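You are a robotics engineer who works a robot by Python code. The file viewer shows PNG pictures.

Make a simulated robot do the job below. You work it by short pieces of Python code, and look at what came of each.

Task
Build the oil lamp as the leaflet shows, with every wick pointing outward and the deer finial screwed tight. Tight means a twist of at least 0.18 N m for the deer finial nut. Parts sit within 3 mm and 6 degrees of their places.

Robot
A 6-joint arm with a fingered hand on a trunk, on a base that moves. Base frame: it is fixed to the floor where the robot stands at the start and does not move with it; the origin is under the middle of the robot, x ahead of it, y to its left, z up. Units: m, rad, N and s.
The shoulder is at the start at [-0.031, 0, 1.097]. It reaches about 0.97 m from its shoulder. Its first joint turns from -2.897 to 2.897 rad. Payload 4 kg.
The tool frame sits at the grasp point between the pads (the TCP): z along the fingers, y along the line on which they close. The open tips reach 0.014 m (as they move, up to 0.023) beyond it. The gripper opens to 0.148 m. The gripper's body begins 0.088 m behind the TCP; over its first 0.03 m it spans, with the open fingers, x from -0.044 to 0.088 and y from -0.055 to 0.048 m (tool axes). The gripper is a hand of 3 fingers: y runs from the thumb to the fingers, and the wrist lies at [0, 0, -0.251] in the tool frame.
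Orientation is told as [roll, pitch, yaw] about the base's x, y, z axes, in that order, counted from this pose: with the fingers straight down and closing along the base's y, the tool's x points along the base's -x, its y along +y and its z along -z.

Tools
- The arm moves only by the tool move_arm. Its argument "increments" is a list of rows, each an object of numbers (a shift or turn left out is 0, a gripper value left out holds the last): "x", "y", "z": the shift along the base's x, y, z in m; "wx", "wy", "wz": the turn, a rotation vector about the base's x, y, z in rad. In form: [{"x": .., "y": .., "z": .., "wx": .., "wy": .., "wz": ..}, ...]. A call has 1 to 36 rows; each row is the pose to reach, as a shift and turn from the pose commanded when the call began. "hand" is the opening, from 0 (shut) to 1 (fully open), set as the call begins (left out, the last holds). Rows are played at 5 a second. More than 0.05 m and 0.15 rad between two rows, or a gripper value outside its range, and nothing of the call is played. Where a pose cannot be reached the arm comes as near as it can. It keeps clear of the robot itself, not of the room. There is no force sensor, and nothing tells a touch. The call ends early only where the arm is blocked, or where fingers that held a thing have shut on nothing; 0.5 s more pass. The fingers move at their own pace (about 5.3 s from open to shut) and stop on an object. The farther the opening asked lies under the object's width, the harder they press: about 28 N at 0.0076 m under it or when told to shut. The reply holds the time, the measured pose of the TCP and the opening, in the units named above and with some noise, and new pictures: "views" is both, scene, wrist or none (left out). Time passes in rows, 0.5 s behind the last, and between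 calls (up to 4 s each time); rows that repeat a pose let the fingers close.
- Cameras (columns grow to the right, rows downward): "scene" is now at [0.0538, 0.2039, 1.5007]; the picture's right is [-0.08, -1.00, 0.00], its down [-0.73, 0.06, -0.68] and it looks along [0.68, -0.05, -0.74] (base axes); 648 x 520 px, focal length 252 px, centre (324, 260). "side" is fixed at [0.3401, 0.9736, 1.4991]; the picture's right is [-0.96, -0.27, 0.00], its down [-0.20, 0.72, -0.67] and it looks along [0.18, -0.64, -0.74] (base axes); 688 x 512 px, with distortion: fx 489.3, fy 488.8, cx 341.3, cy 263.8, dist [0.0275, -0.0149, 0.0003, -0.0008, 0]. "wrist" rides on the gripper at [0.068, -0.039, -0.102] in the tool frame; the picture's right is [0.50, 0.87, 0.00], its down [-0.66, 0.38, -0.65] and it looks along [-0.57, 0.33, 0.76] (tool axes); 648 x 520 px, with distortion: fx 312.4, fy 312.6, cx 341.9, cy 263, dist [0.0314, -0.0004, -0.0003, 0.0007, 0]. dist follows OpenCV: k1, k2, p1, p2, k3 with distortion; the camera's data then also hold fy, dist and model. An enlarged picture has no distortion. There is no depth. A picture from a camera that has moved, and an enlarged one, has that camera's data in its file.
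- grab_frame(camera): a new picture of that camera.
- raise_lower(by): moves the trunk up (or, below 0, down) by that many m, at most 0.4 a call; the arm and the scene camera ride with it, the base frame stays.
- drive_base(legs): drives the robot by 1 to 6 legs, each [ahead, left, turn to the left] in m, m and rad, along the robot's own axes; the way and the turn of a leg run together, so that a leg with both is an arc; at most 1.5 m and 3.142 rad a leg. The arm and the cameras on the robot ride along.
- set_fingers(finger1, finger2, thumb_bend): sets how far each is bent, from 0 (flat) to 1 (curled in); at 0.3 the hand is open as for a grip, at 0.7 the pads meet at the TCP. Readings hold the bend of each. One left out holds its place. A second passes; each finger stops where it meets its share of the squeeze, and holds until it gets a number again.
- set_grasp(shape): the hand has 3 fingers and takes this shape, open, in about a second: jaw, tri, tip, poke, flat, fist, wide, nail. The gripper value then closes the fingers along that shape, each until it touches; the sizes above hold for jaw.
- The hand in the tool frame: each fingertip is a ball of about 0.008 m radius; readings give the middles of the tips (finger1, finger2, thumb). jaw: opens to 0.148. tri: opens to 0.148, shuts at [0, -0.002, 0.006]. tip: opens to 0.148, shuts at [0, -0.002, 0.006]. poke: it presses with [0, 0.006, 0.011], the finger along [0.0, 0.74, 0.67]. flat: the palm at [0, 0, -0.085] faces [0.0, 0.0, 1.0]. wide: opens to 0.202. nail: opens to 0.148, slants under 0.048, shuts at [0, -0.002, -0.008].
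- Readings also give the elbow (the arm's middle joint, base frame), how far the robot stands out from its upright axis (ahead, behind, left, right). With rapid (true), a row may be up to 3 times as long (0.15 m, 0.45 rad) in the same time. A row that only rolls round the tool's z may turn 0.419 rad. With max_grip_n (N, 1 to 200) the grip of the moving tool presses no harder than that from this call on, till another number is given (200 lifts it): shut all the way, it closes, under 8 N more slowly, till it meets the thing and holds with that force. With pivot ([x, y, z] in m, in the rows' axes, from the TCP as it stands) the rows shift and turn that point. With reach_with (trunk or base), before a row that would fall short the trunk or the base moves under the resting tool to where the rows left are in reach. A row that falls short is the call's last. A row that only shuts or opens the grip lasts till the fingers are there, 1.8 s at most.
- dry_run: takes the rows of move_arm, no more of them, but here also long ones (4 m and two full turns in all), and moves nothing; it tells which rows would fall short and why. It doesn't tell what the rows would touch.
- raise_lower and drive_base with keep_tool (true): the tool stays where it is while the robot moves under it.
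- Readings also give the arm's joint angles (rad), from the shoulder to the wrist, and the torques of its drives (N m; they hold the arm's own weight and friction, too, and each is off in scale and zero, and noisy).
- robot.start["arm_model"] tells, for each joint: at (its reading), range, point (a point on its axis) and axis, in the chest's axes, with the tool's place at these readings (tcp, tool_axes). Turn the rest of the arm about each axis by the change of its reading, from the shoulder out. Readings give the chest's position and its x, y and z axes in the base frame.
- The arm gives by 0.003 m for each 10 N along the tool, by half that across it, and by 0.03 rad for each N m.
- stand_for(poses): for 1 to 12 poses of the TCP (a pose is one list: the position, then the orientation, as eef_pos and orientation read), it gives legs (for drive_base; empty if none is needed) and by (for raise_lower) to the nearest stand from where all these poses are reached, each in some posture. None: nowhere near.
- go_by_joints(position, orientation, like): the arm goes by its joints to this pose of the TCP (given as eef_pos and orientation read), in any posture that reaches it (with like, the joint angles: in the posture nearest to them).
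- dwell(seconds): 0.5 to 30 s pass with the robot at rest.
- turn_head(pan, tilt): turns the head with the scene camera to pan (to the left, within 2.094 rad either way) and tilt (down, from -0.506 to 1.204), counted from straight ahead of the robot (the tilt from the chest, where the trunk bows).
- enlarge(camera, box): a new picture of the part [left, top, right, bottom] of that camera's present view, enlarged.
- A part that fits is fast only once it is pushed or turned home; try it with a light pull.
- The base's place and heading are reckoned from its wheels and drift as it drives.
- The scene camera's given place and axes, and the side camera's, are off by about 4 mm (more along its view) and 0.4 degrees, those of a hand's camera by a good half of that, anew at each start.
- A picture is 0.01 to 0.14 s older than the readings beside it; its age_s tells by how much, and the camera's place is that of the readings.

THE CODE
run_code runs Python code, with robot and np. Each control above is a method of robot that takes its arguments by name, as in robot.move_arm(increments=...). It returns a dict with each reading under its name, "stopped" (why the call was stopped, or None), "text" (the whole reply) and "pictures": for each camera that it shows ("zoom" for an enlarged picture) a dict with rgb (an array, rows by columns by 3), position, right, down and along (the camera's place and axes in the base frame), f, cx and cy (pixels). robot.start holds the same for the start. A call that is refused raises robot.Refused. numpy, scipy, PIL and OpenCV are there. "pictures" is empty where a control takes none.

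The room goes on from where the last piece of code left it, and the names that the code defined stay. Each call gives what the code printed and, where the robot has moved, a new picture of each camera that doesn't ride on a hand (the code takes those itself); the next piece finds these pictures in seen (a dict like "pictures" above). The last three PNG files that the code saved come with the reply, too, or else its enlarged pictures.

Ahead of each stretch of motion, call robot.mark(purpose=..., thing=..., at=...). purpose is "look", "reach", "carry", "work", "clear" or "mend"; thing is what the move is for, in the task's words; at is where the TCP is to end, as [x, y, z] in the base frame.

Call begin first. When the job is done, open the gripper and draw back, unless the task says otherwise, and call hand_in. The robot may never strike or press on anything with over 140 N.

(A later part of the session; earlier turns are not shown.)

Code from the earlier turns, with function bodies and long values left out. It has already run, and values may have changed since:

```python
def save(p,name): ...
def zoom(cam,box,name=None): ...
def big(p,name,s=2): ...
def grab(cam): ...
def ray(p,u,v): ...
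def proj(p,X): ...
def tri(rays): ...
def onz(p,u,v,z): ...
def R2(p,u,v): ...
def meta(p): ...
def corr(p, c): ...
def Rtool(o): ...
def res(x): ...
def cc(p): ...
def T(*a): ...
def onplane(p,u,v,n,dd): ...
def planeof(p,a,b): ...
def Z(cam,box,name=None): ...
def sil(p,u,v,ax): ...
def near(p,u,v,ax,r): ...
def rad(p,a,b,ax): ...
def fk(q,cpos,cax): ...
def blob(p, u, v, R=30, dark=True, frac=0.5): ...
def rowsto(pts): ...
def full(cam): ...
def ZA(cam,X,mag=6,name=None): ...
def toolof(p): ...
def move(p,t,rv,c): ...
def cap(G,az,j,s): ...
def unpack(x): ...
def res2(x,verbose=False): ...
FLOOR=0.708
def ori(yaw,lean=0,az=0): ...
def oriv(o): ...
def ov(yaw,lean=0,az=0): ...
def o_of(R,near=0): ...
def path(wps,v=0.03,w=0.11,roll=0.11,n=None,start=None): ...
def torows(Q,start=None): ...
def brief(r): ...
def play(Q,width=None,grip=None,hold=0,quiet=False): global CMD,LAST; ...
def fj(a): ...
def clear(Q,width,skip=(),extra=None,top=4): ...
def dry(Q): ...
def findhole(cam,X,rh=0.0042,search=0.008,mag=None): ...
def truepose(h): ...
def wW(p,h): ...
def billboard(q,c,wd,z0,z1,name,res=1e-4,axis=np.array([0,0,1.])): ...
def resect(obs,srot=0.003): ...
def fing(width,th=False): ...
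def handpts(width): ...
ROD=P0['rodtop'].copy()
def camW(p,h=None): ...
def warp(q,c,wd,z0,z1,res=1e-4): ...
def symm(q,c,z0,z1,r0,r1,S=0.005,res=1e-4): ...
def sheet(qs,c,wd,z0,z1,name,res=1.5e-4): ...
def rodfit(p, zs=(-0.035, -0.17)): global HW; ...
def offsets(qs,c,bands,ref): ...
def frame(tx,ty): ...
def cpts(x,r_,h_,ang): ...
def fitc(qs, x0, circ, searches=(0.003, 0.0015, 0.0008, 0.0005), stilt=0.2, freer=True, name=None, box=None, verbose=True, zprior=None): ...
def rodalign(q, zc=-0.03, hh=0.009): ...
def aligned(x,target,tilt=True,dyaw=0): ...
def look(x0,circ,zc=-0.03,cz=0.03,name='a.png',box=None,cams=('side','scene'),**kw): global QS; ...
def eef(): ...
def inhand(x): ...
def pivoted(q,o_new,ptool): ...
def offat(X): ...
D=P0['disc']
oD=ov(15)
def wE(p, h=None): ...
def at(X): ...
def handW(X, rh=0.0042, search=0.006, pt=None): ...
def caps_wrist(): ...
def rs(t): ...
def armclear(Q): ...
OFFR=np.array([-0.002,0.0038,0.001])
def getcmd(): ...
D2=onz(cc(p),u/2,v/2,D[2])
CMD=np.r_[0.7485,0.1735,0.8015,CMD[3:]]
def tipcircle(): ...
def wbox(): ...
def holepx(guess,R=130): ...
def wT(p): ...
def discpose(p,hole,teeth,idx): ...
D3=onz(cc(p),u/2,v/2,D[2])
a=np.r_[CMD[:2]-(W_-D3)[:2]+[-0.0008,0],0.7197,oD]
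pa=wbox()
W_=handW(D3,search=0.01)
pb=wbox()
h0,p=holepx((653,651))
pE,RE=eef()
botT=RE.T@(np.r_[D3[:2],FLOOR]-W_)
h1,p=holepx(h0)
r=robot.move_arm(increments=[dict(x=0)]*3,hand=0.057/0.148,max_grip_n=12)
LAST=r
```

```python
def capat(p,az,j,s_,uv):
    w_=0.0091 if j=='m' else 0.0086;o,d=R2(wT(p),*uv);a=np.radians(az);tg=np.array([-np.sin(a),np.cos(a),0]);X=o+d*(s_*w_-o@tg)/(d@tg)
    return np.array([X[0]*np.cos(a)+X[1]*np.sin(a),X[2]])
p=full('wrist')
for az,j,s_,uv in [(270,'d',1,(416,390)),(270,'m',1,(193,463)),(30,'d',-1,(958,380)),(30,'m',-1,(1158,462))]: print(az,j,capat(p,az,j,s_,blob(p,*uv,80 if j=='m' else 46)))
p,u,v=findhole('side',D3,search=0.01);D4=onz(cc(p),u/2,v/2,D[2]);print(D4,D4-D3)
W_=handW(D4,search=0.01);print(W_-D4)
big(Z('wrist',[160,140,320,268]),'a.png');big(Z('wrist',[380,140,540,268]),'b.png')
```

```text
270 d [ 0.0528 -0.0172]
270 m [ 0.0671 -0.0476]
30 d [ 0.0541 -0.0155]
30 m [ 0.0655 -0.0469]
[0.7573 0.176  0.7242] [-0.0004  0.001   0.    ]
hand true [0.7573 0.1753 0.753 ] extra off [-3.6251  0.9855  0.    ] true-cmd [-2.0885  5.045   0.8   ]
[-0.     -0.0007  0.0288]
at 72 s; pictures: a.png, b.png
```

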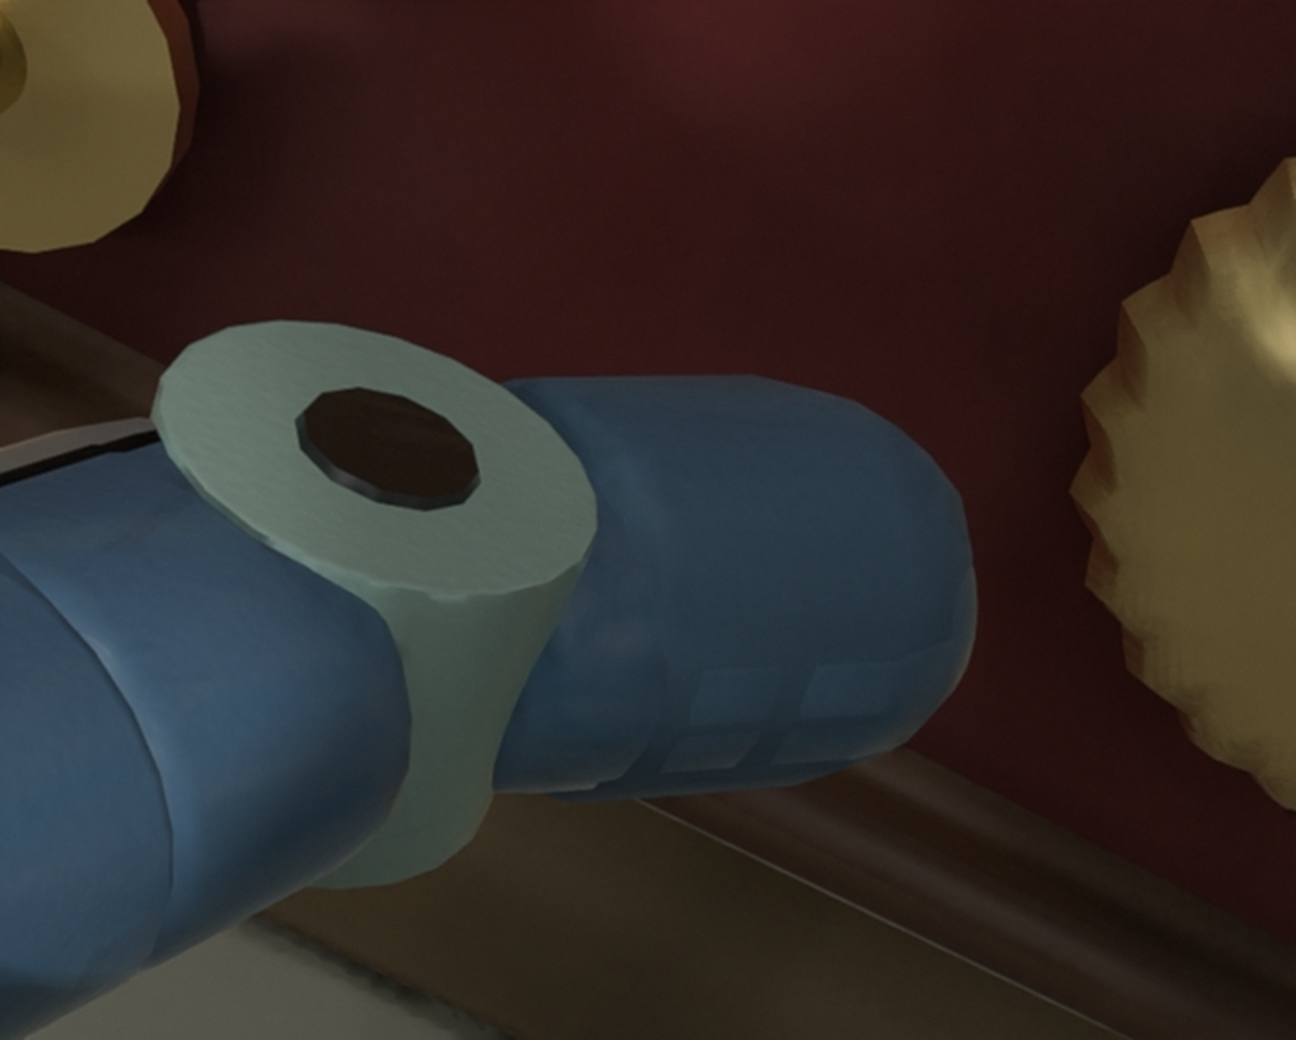

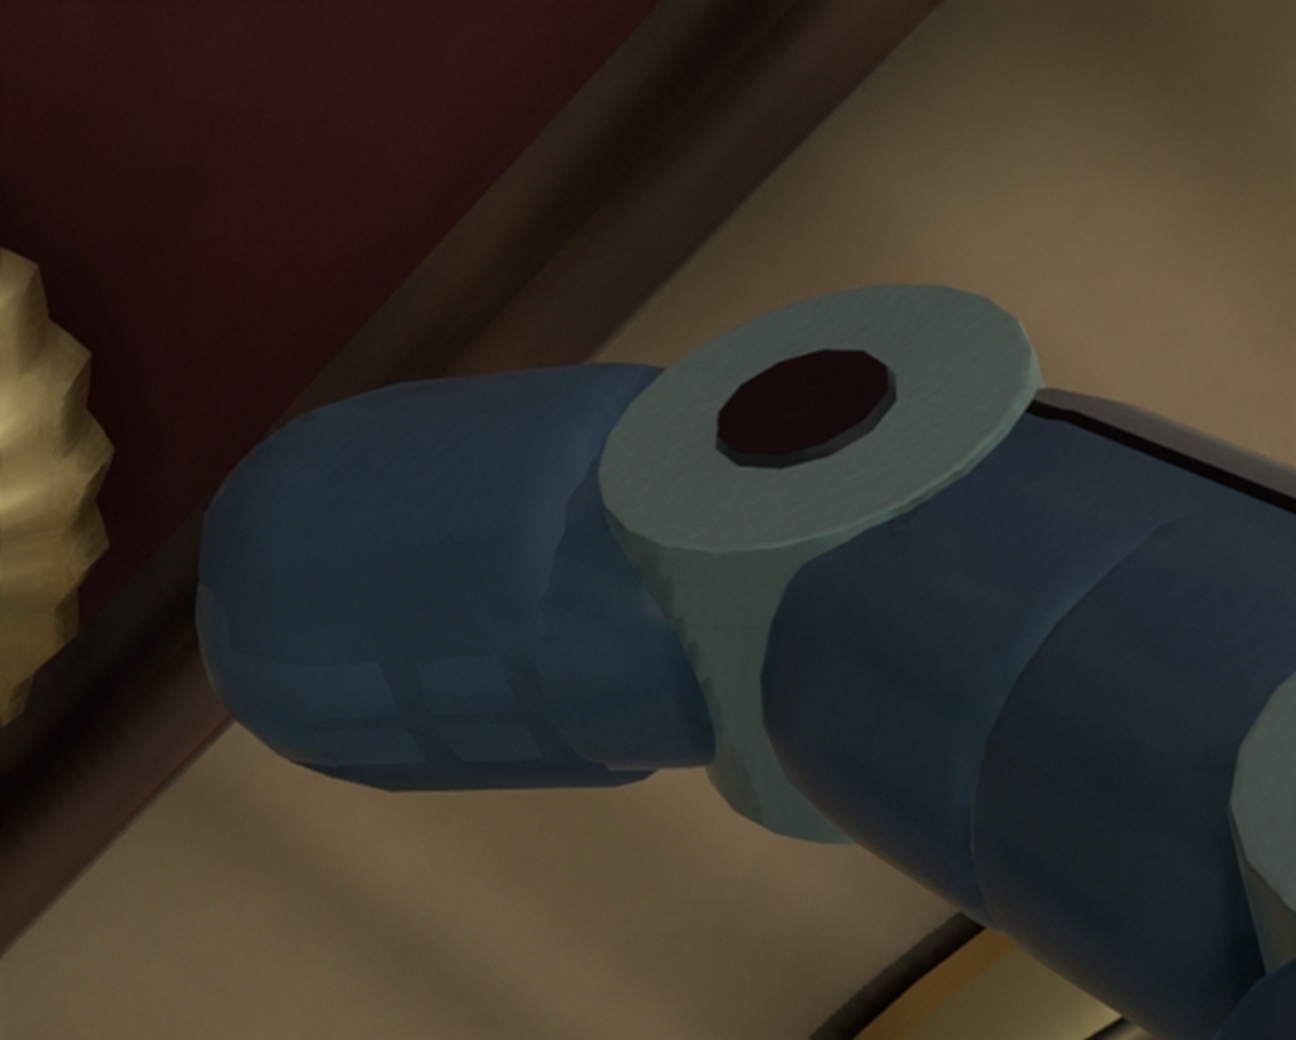

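```python
a=np.r_[CMD[:2]-(W_-D4)[:2],0.727,ov(13.5)]
robot.mark(purpose='reach',thing='ribbed disc (step 3)',at=[float(a[0]),float(a[1]),0.71])
play(path([a],v=0.01),width=0.0515);tipcircle()
p=full('wrist');big(p,'a.png')
W_=handW(D4,search=0.01);print(W_-D4)
sv=ZA('side',D2+[0,0,0.01],6,'c.png')
```

```text
t 73.3 stopped None | eef [0.7598, 0.1693, 0.7244] [-0.002, 0.003, 0.233] w 0.0502 bend [0.59, 0.6, 0.44] 
 tips [[0.0287, 0.0173, -0.0058], [-0.0291, 0.0159, -0.0064], [-0.0003, -0.0328, -0.0061]] 
 q [1.47, 1.15, 0.0, 0.744, 0.227, 1.237, -2.018] tau [5.1, -22.33, -0.41, -5.43, -0.05, -0.1, 0.07] chest [0.0606, 0.2316, 0.9544]
 cmd [ 0.7594  0.171   0.727  13.5     0.      0.    ] cam-cmd [-0.0002 -0.0006 -0.0025] [-0.0252  0.2518  0.2455]
tip circle [0.0002 0.0004 0.0332] z [-0.0058 -0.0064 -0.0061]
hand true [0.7579 0.1764 0.7247] extra off [-2.2378  3.4438  0.    ] true-cmd [-1.5073  5.4639 -2.3   ]
[0.0006 0.0004 0.0005]
at 73 s; pictures: scene, side, a.png, c.png
```

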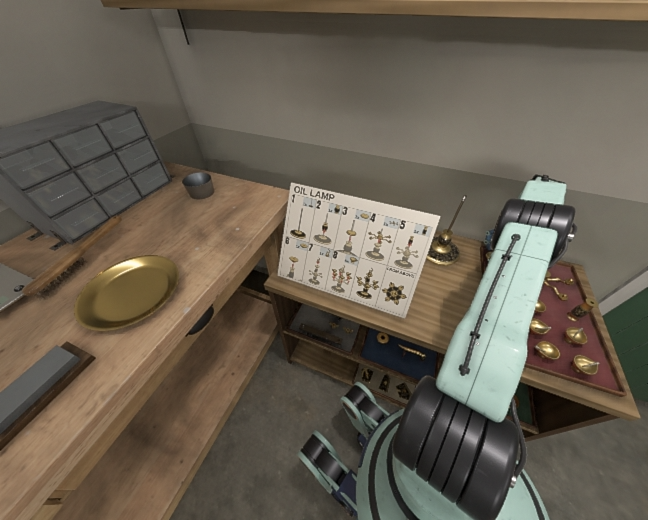

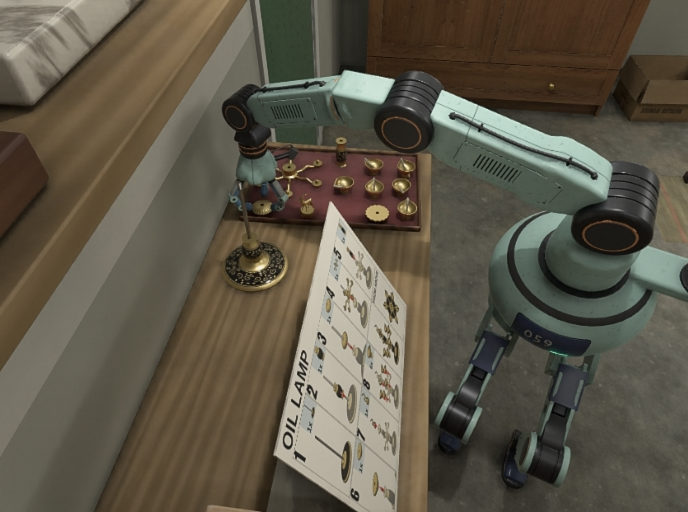

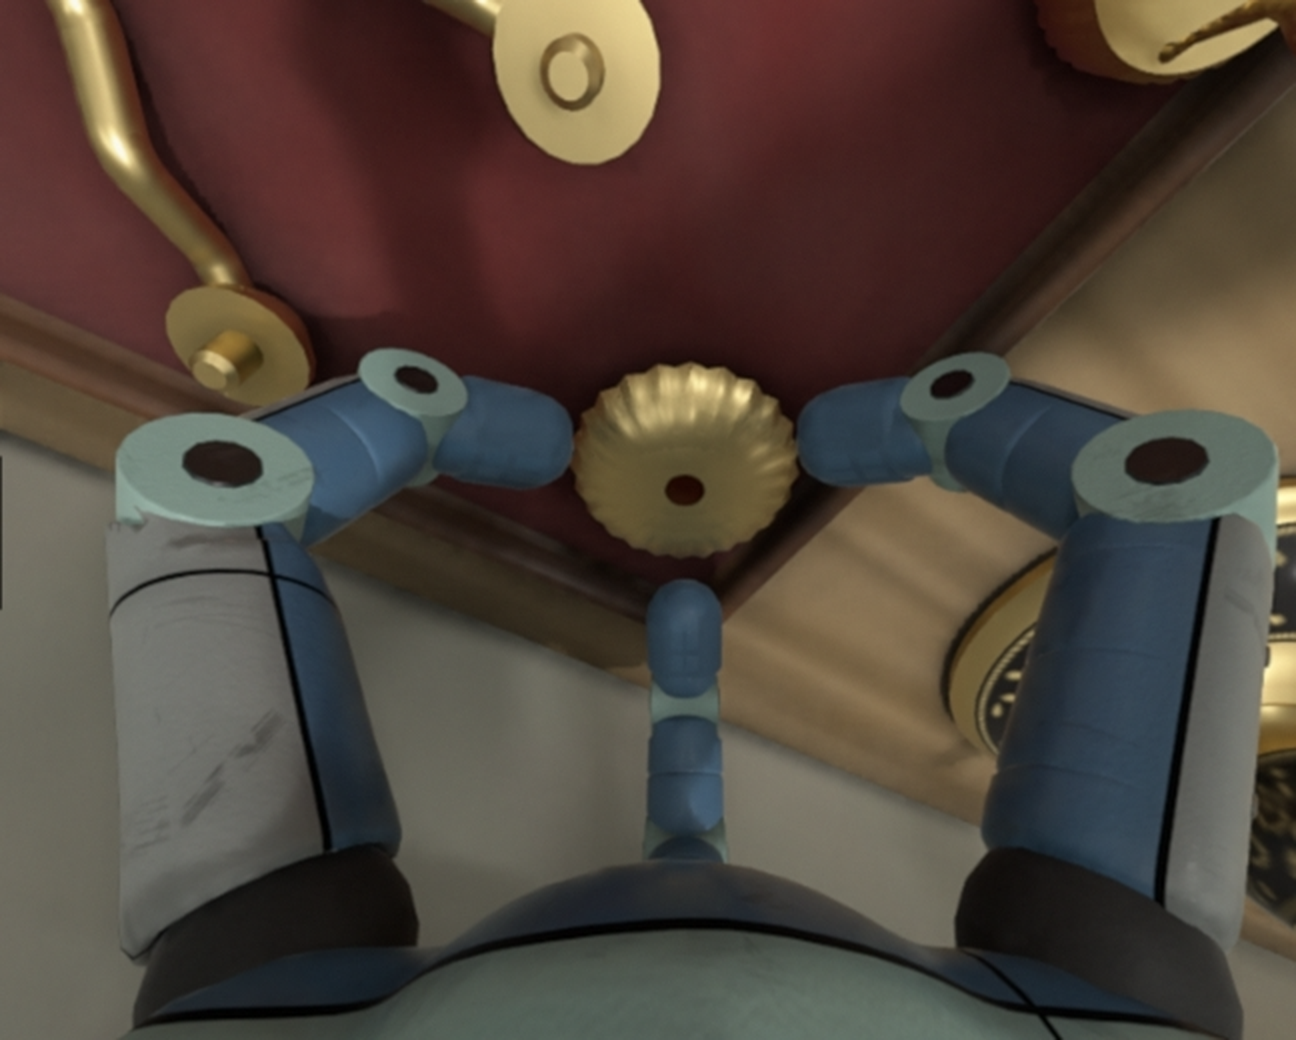

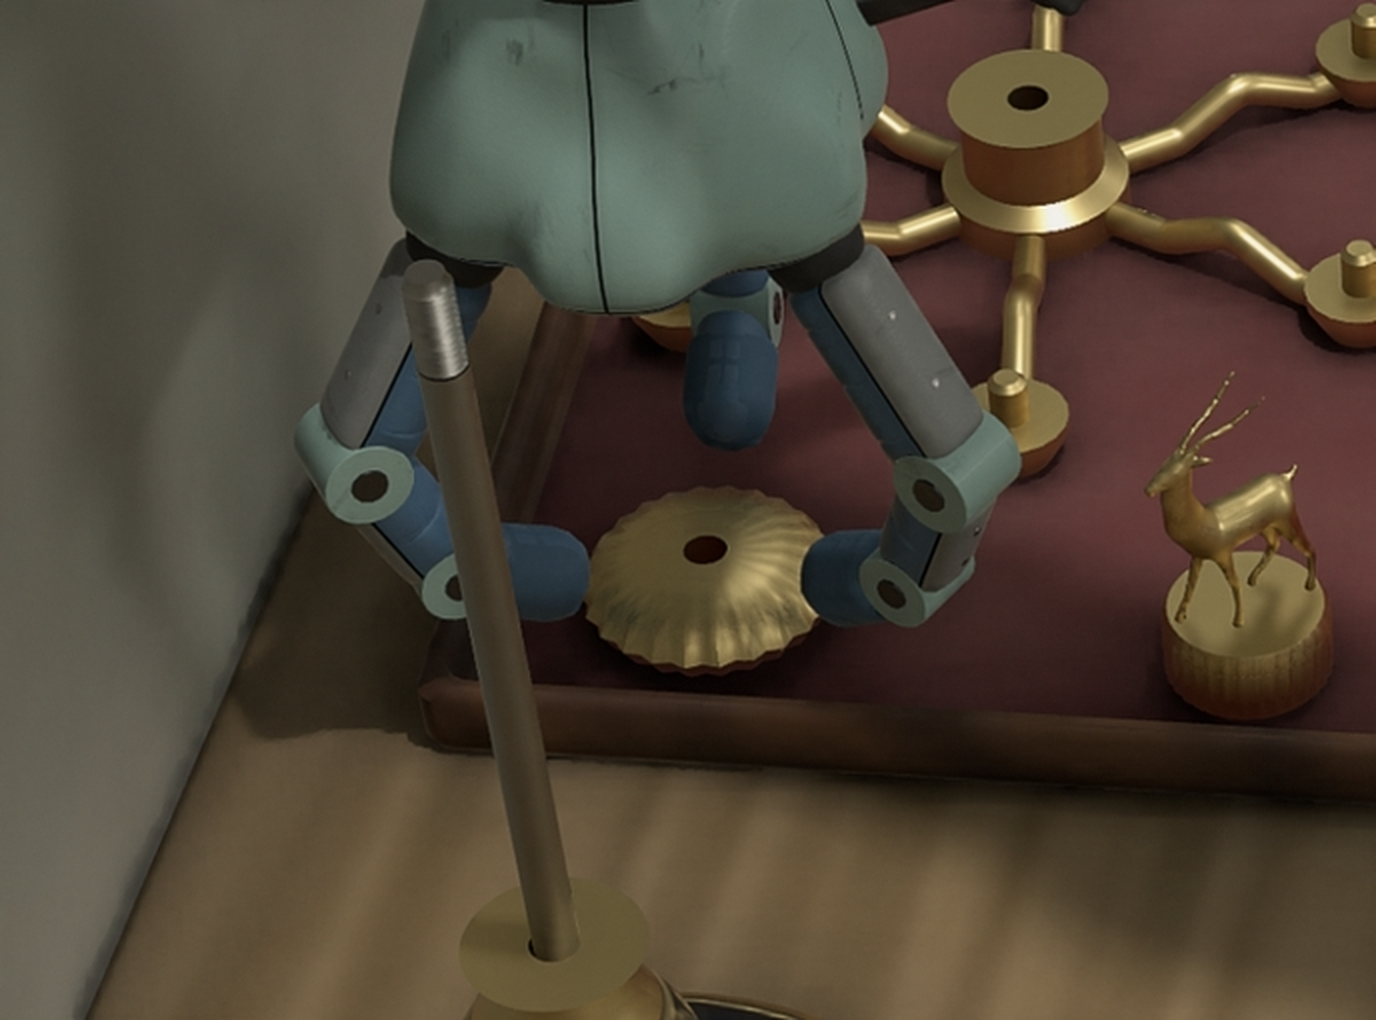

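```python
a=CMD+[-0.0012,-0.0008,0,0,0,0];a[2]=0.708
play(path([a],v=0.006));tipcircle()
W_=handW(D4,search=0.01);print(W_-D4)
big(wbox(),'a.png');sv=ZA('side',D2+[0,0,0.01],6,'c.png')
```

```text
t 75.0 stopped None | eef [0.7588, 0.1695, 0.7094] [0.0, 0.001, 0.233] w 0.0505 bend [0.59, 0.59, 0.48] 
 tips [[0.0306, 0.0171, -0.006], [-0.0291, 0.0172, -0.0067], [-0.0003, -0.0328, -0.0061]] 
 q [1.464, 1.166, 0.0, 0.759, 0.232, 1.204, -2.023] tau [4.65, -20.16, -0.33, -5.14, -0.14, -0.08, 0.08] chest [0.0604, 0.2317, 0.9544]
 cmd [ 0.7582  0.1702  0.708  13.5     0.      0.    ] cam-cmd [ 0.0003 -0.0004  0.0003] [-0.0096  0.2179  0.0556]
tip circle [0.0007 0.0011 0.0339] z [-0.006  -0.0067 -0.0061]
hand true [0.7572 0.1763 0.7097] extra off [-1.9013  3.0562  0.    ] true-cmd [-0.972  6.07   1.7  ]
[-0.0001  0.0002 -0.0145]
at 75 s; pictures: scene, side, a.png, c.png
```

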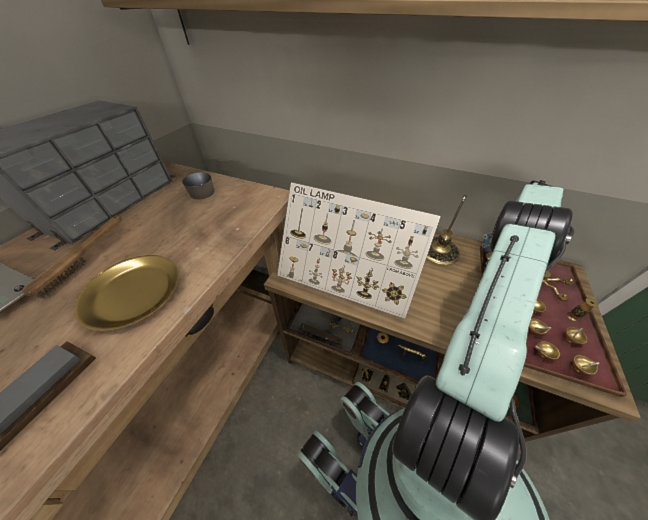

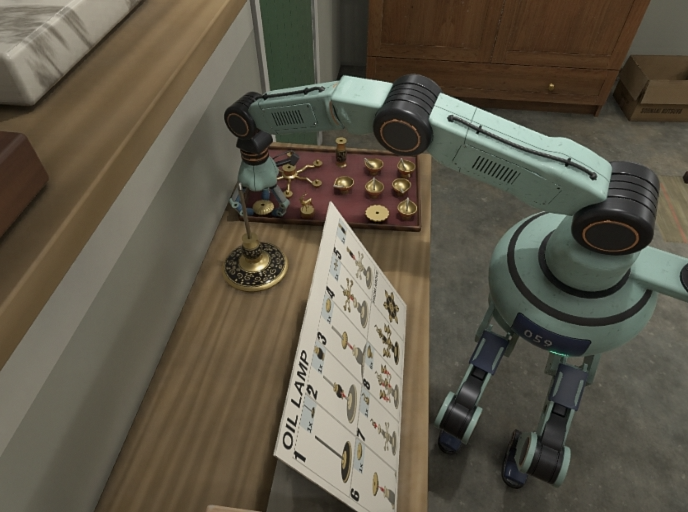

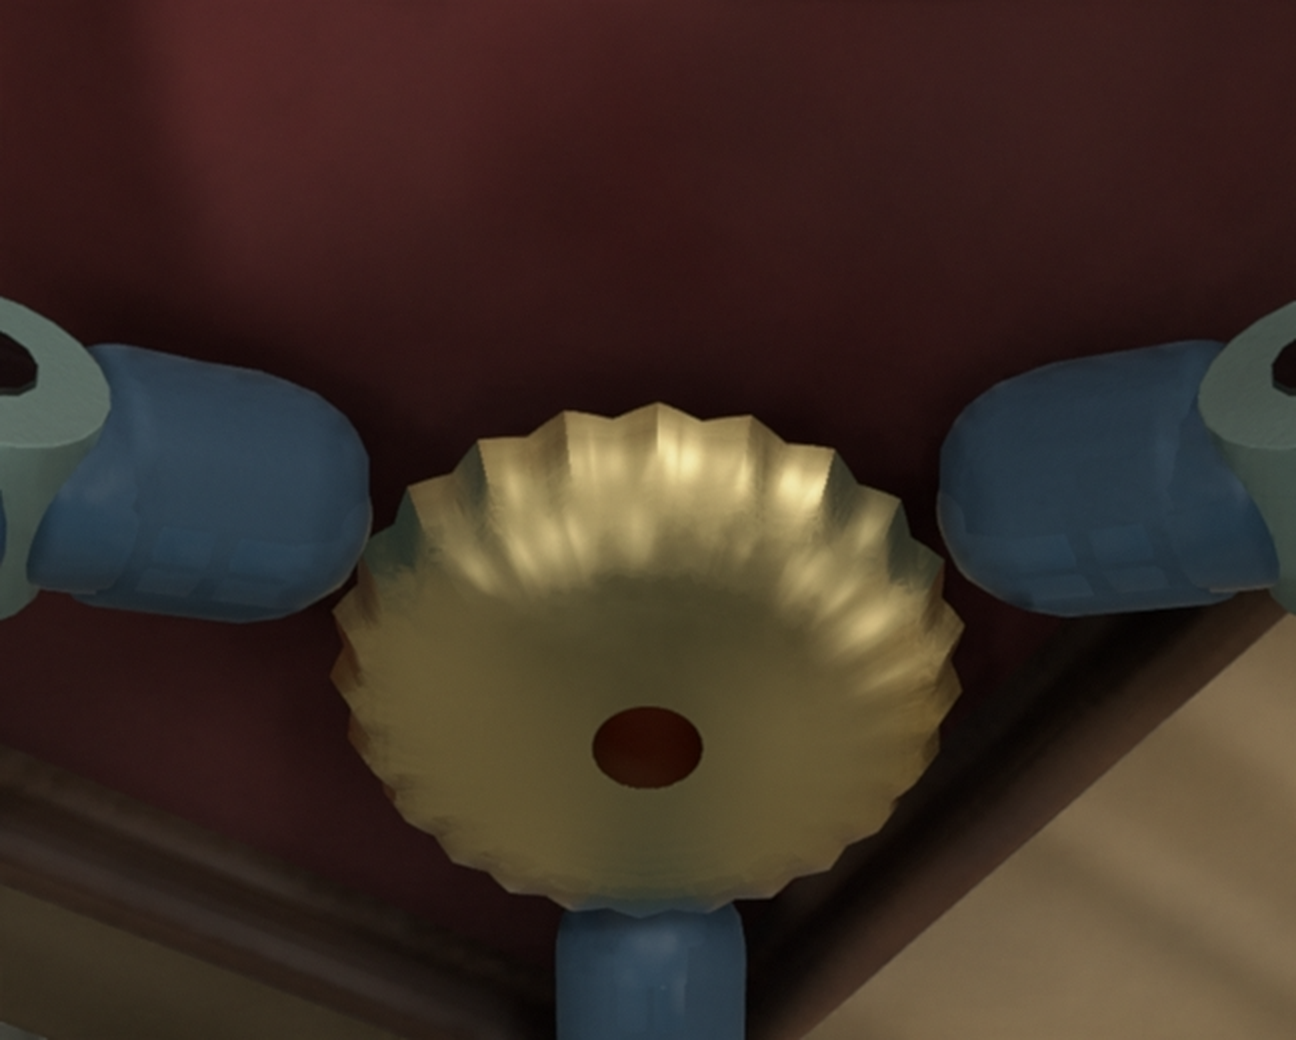

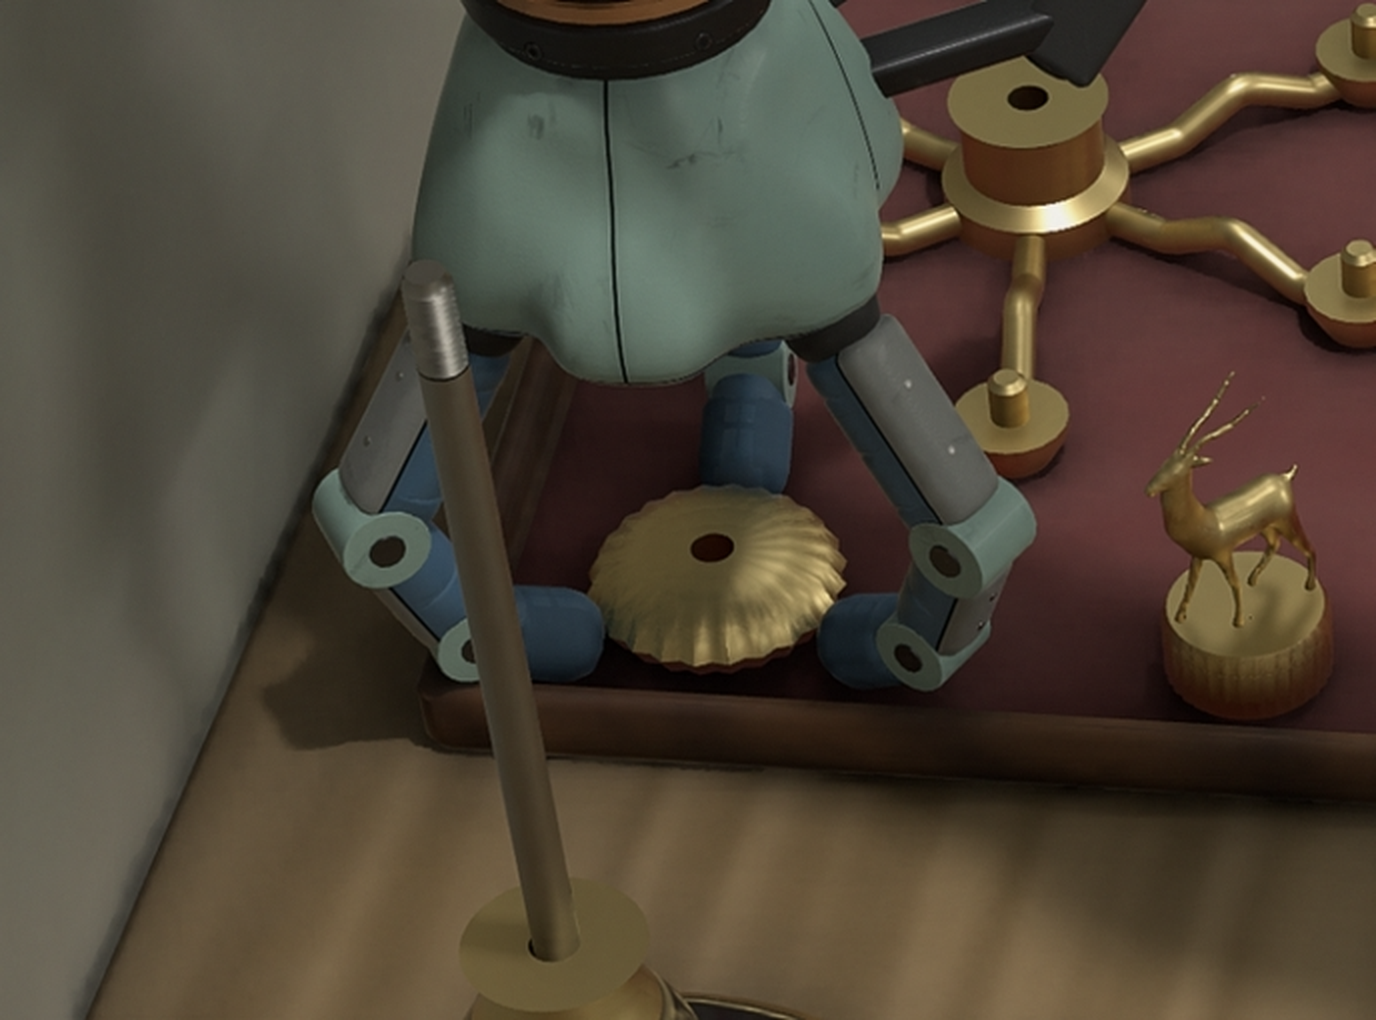

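```python
a=np.r_[CMD[:2]+[0,-0.0003],0.7025,ov(13.5,0.9,283)]
play(path([a],n=2),quiet=True);brief(LAST)
play([CMD]*2,width=0,grip=18);tipcircle()
W_=handW(D4,search=0.01);print(W_-D4)
p,u,v=findhole('side',D4,search=0.01);D5=onz(cc(p),u/2,v/2,D[2]);print(D5,D5-D4)
big(wbox(),'a.png');sv=ZA('side',D2+[0,0,0.01],6,'c.png')
```

```text
t 75.7 stopped None | eef [0.7583, 0.1691, 0.7091] [0.015, -0.002, 0.235] w 0.0508 bend [0.59, 0.59, 0.48] 
 tips [[0.029, 0.0169, -0.0057], [-0.0288, 0.0168, -0.0058], [0.0004, -0.0329, -0.0071]] 
 q [1.471, 1.171, 0.0, 0.754, 0.248, 1.21, -2.033] tau [4.0, -15.78, -0.23, -2.64, -0.15, -0.08, 0.03] chest [0.0604, 0.2324, 0.9539]
t 76.8 stopped None | eef [0.7581, 0.1692, 0.7065] [0.016, -0.005, 0.233] w 0.043 bend [0.62, 0.62, 0.51] 
 tips [[0.0261, 0.0149, -0.0082], [-0.0271, 0.0157, -0.0081], [0.0009, -0.0301, -0.0077]] 
 q [1.471, 1.171, 0.0, 0.761, 0.25, 1.201, -2.037] tau [4.12, -18.62, -0.35, -3.85, 0.05, -0.15, 0.04] chest [0.0604, 0.2323, 0.9538]
 cmd [ 0.7582  0.1699  0.7025 13.5     0.2025 -0.8769] cam-cmd [-0.0001 -0.0006  0.0031] [-0.1323 -0.2964  0.0895]
tip circle [-0.0007  0.0004  0.0305] z [-0.0082 -0.0081 -0.0077]
hand true [0.7574 0.1764 0.7068] extra off [-1.0551  3.4572  0.    ] true-cmd [-0.824   6.4665  4.3   ]
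[ 0.0001  0.0003 -0.0174]
[0.7561 0.1746 0.7242] [-0.0012 -0.0015  0.    ]
at 77 s; pictures: scene, side, a.png, c.png
```

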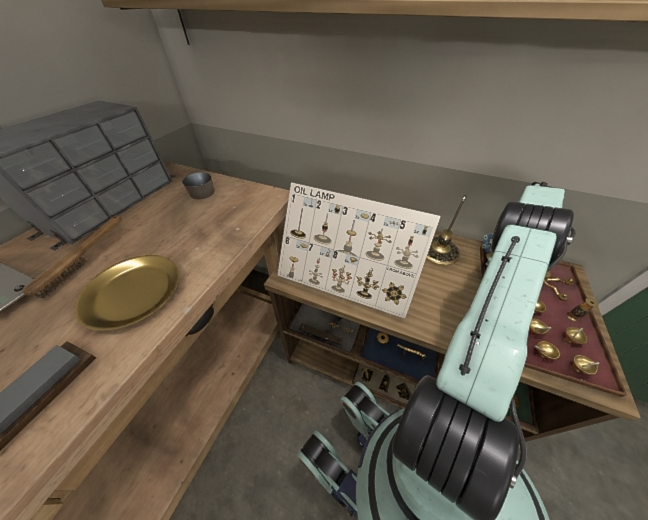

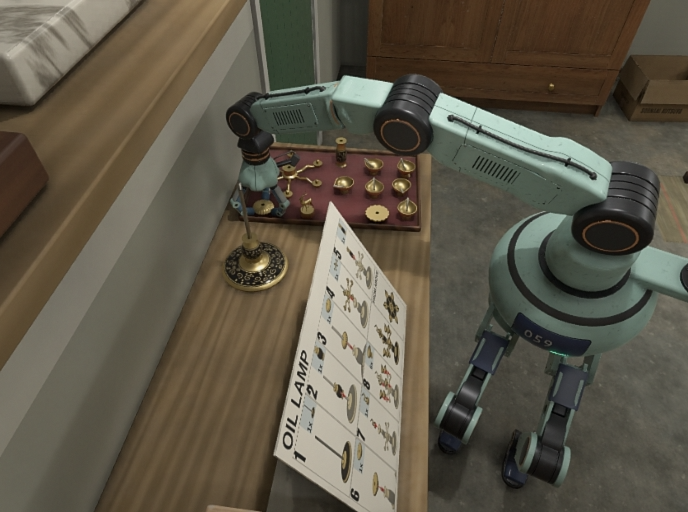

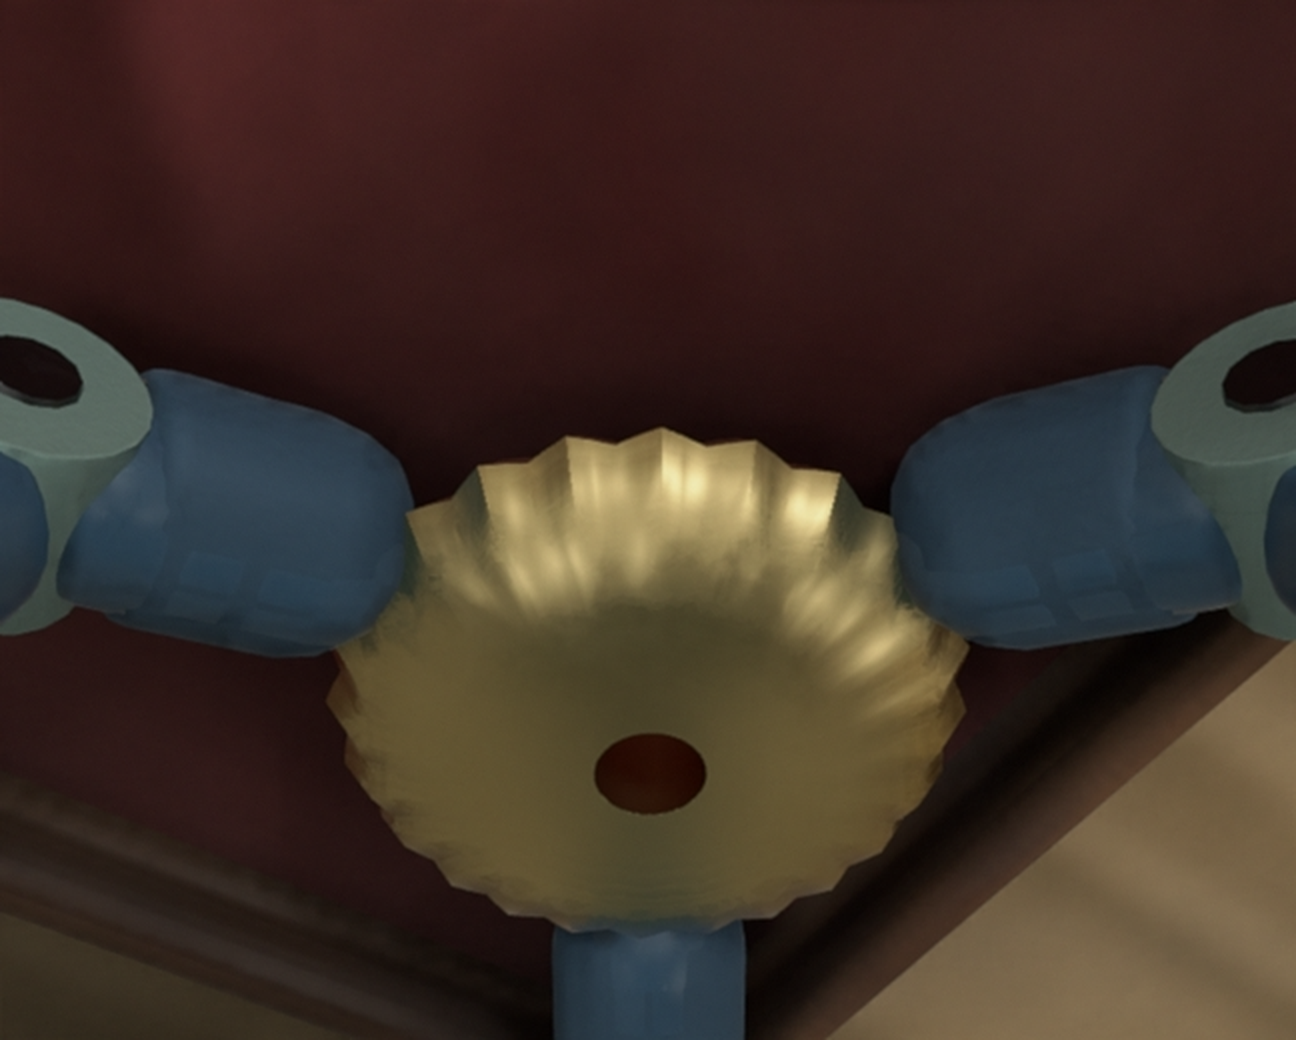

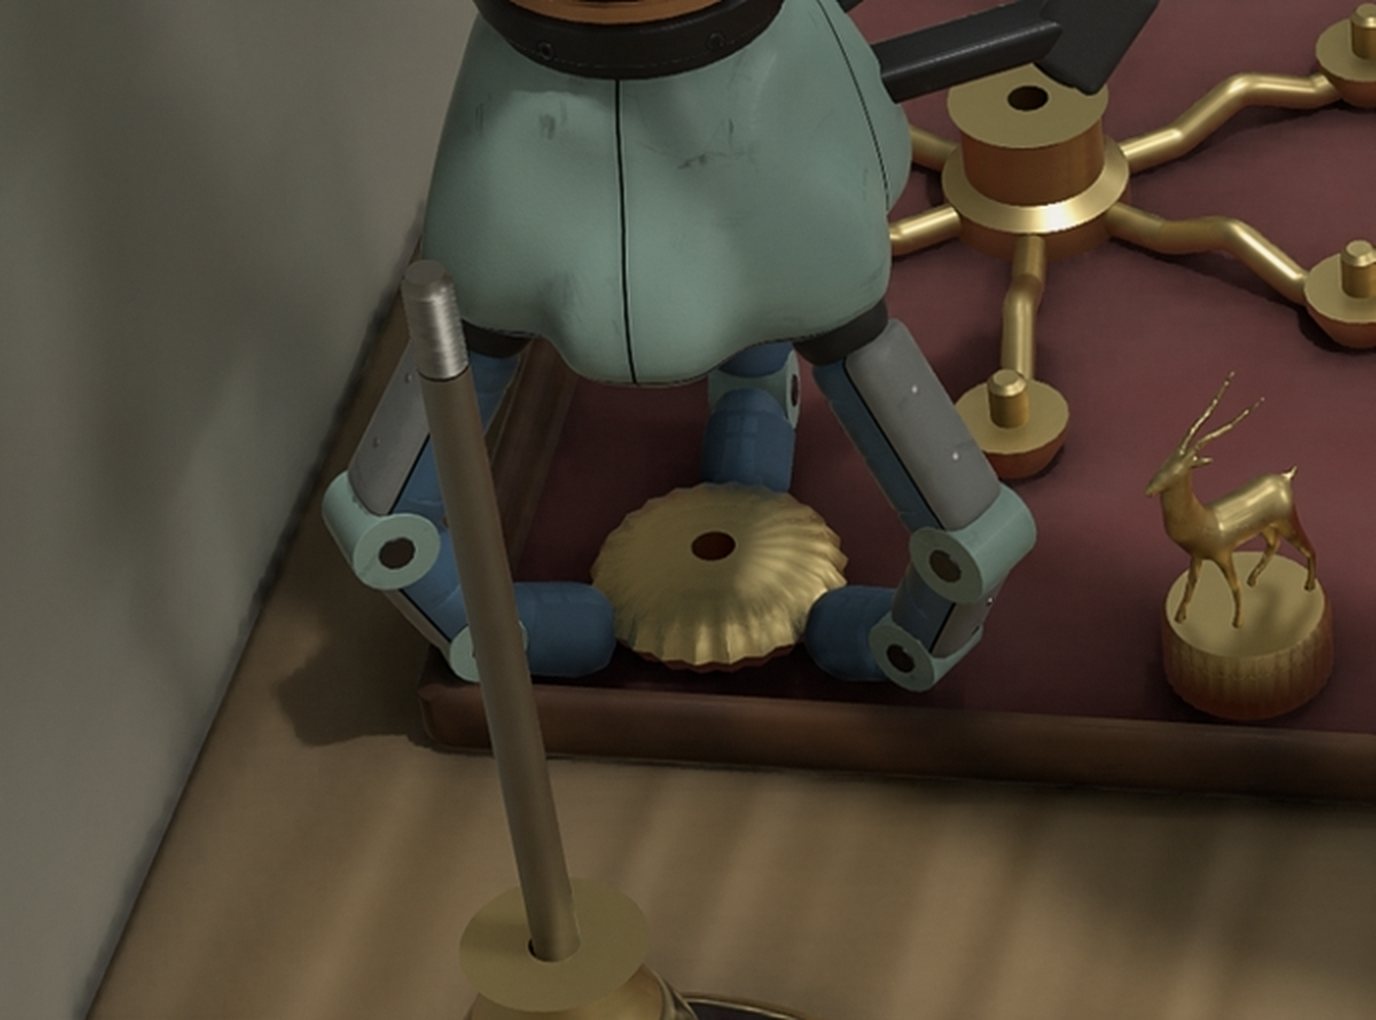

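```python
h0,p=holepx((651,773));print(h0)
pE,RE=eef();botT=RE.T@(np.r_[D4[:2],FLOOR]-W_);axT=RE.T@[0,0,1.];print(botT)
a=CMD.copy();a[2]=0.716
play(path([a],n=6));tipcircle()
h1,p=holepx(h0);print(h1-h0);big(p,'b.png')
```

```text
[650.3211 773.7528]
[ 0.0001 -0.0003 -0.0012]
t 78.3 stopped None | eef [0.7591, 0.1692, 0.7162] [0.016, -0.002, 0.233] w 0.043 bend [0.62, 0.61, 0.51] 
 tips [[0.0261, 0.0149, -0.0082], [-0.0271, 0.0157, -0.0081], [0.0009, -0.0301, -0.0077]] 
 q [1.473, 1.161, 0.0, 0.752, 0.246, 1.223, -2.033] tau [5.22, -22.75, -0.33, -5.98, -0.07, 0.0, 0.08] chest [0.0613, 0.2317, 0.9542]
 cmd [ 0.7582  0.1699  0.716  13.5     0.2025 -0.8769] cam-cmd [-0.0007  0.0002 -0.0021] [-0.1042  0.0894  0.0028]
tip circle [-0.0007  0.0004  0.0305] z [-0.0082 -0.0081 -0.0077]
[-1.8066 -1.0057]
at 78 s; pictures: scene, side, b.png
```

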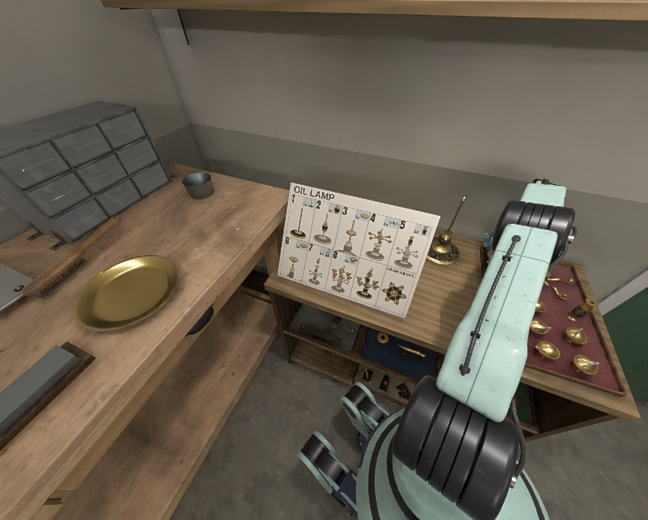

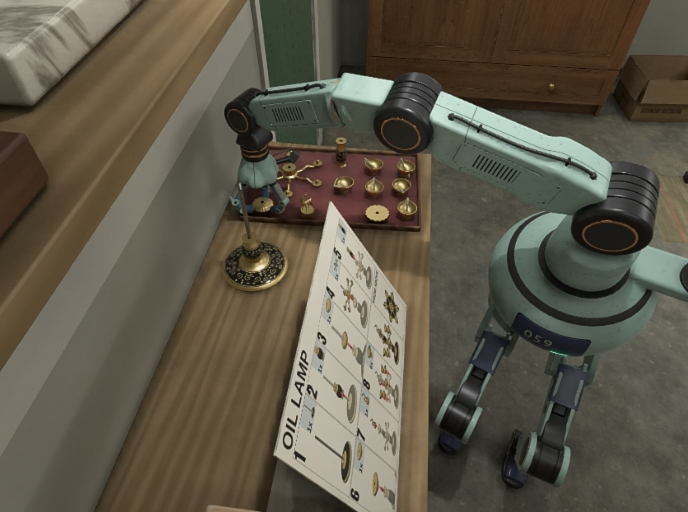

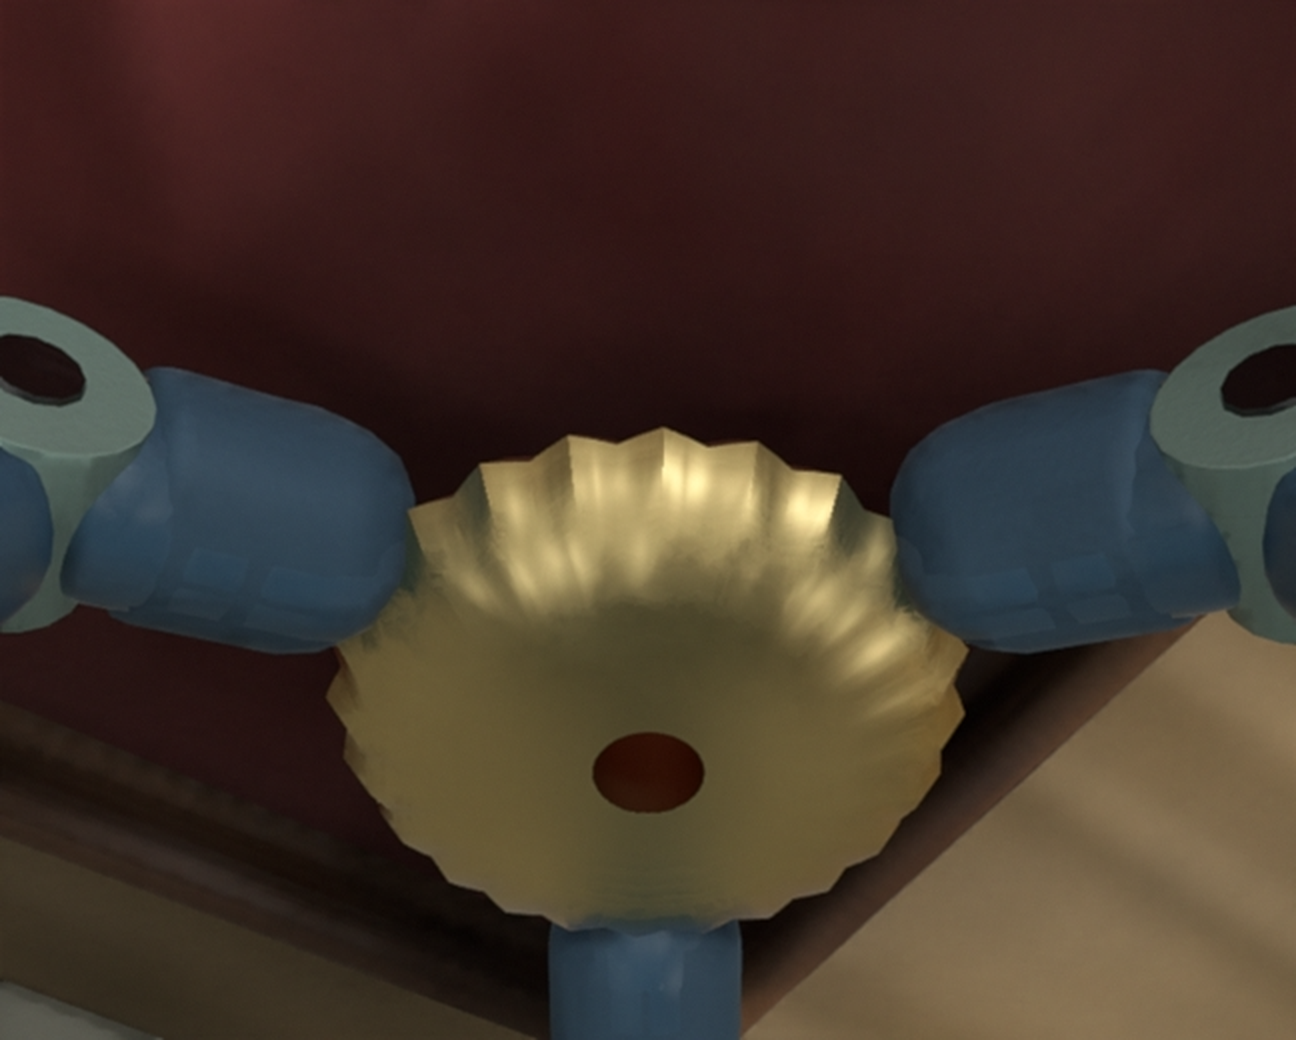

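```python
oH=ov(0,0.9,270)
hov=np.r_[ROD+[0,0,0.006]-oriv(oH)@botT-OFFR,oH]
Q=path([CMD+[-0.003,0,0.025,0,0,0],np.r_[0.728,0.205,0.88,ov(8,0.9,278)],np.r_[hov[:3]+[0,-0.05,0.014],oH],hov],v=0.02)
clear(Q+[0,0,0.014,0,0,0],0.05);armclear(Q)
robot.mark(purpose='carry',thing='ribbed disc onto the rod',at=[float(v) for v in hov[:3]])
play(Q);h1,p=holepx(h0);print(h1-h0);big(p,'b.png')
DISC=[(0.00425,0.0162,180),(0.0251,0.0082,180)]
x=look(np.r_[ROD+[0,0,0.006],0,0],DISC,cz=0.01,zc=-0.04,stilt=0.03)
```

```text
clear: [('floor', (0.0119, 'th', 0)), ('rod', (0.0198, 'f1', 19)), ('deer', (0.0281, 'f1', 0)), ('p6', (0.0282, 'th', 0))] shelf (0.0454, 'wrist', 16) leaflet (0.1231, 'f1', 20) wall (0.0394, 'f2', 0)
forearm-shelf (np.float64(0.0394), 16, np.float64(0.15)) forearm-leaflet (np.float64(0.1366), 0, np.float64(0.27)) last reach 0.671
t 82.8 stopped None | eef [0.7112, 0.3418, 0.9383] [0.015, 0.0, 0.004] w 0.0438 bend [0.62, 0.61, 0.52] 
 tips [[0.0266, 0.0165, -0.0079], [-0.0271, 0.0164, -0.0069], [0.0001, -0.0287, -0.0075]] 
 q [1.295, 0.75, 0.0, 0.822, 0.225, 1.51, -1.546] tau [4.67, -20.03, -0.28, -5.95, 0.05, -0.11, 0.01] chest [0.0613, 0.2317, 0.9542]
 cmd [ 0.7097  0.3427  0.9387  0.     -0.     -0.9   ] cam-cmd [ 0.0012 -0.0012 -0.002 ] [0.2283 0.0774 0.117 ]
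[ 6.9975 -0.7339]
side rod off -0.80 (1.4)
scene rod off 0.08 (4.9)
fit [0.7064 0.3465 0.94  ] tilt deg [-1.4716  6.7896] dr mm [-0.0204 -0.0959] inliers ['si0:18', 'si1:59', 'sc0:1', 'sc1:15']
rel mm [-1.1608  0.3236  5.1377]
at 83 s; pictures: scene, side, b.png, a.png
```

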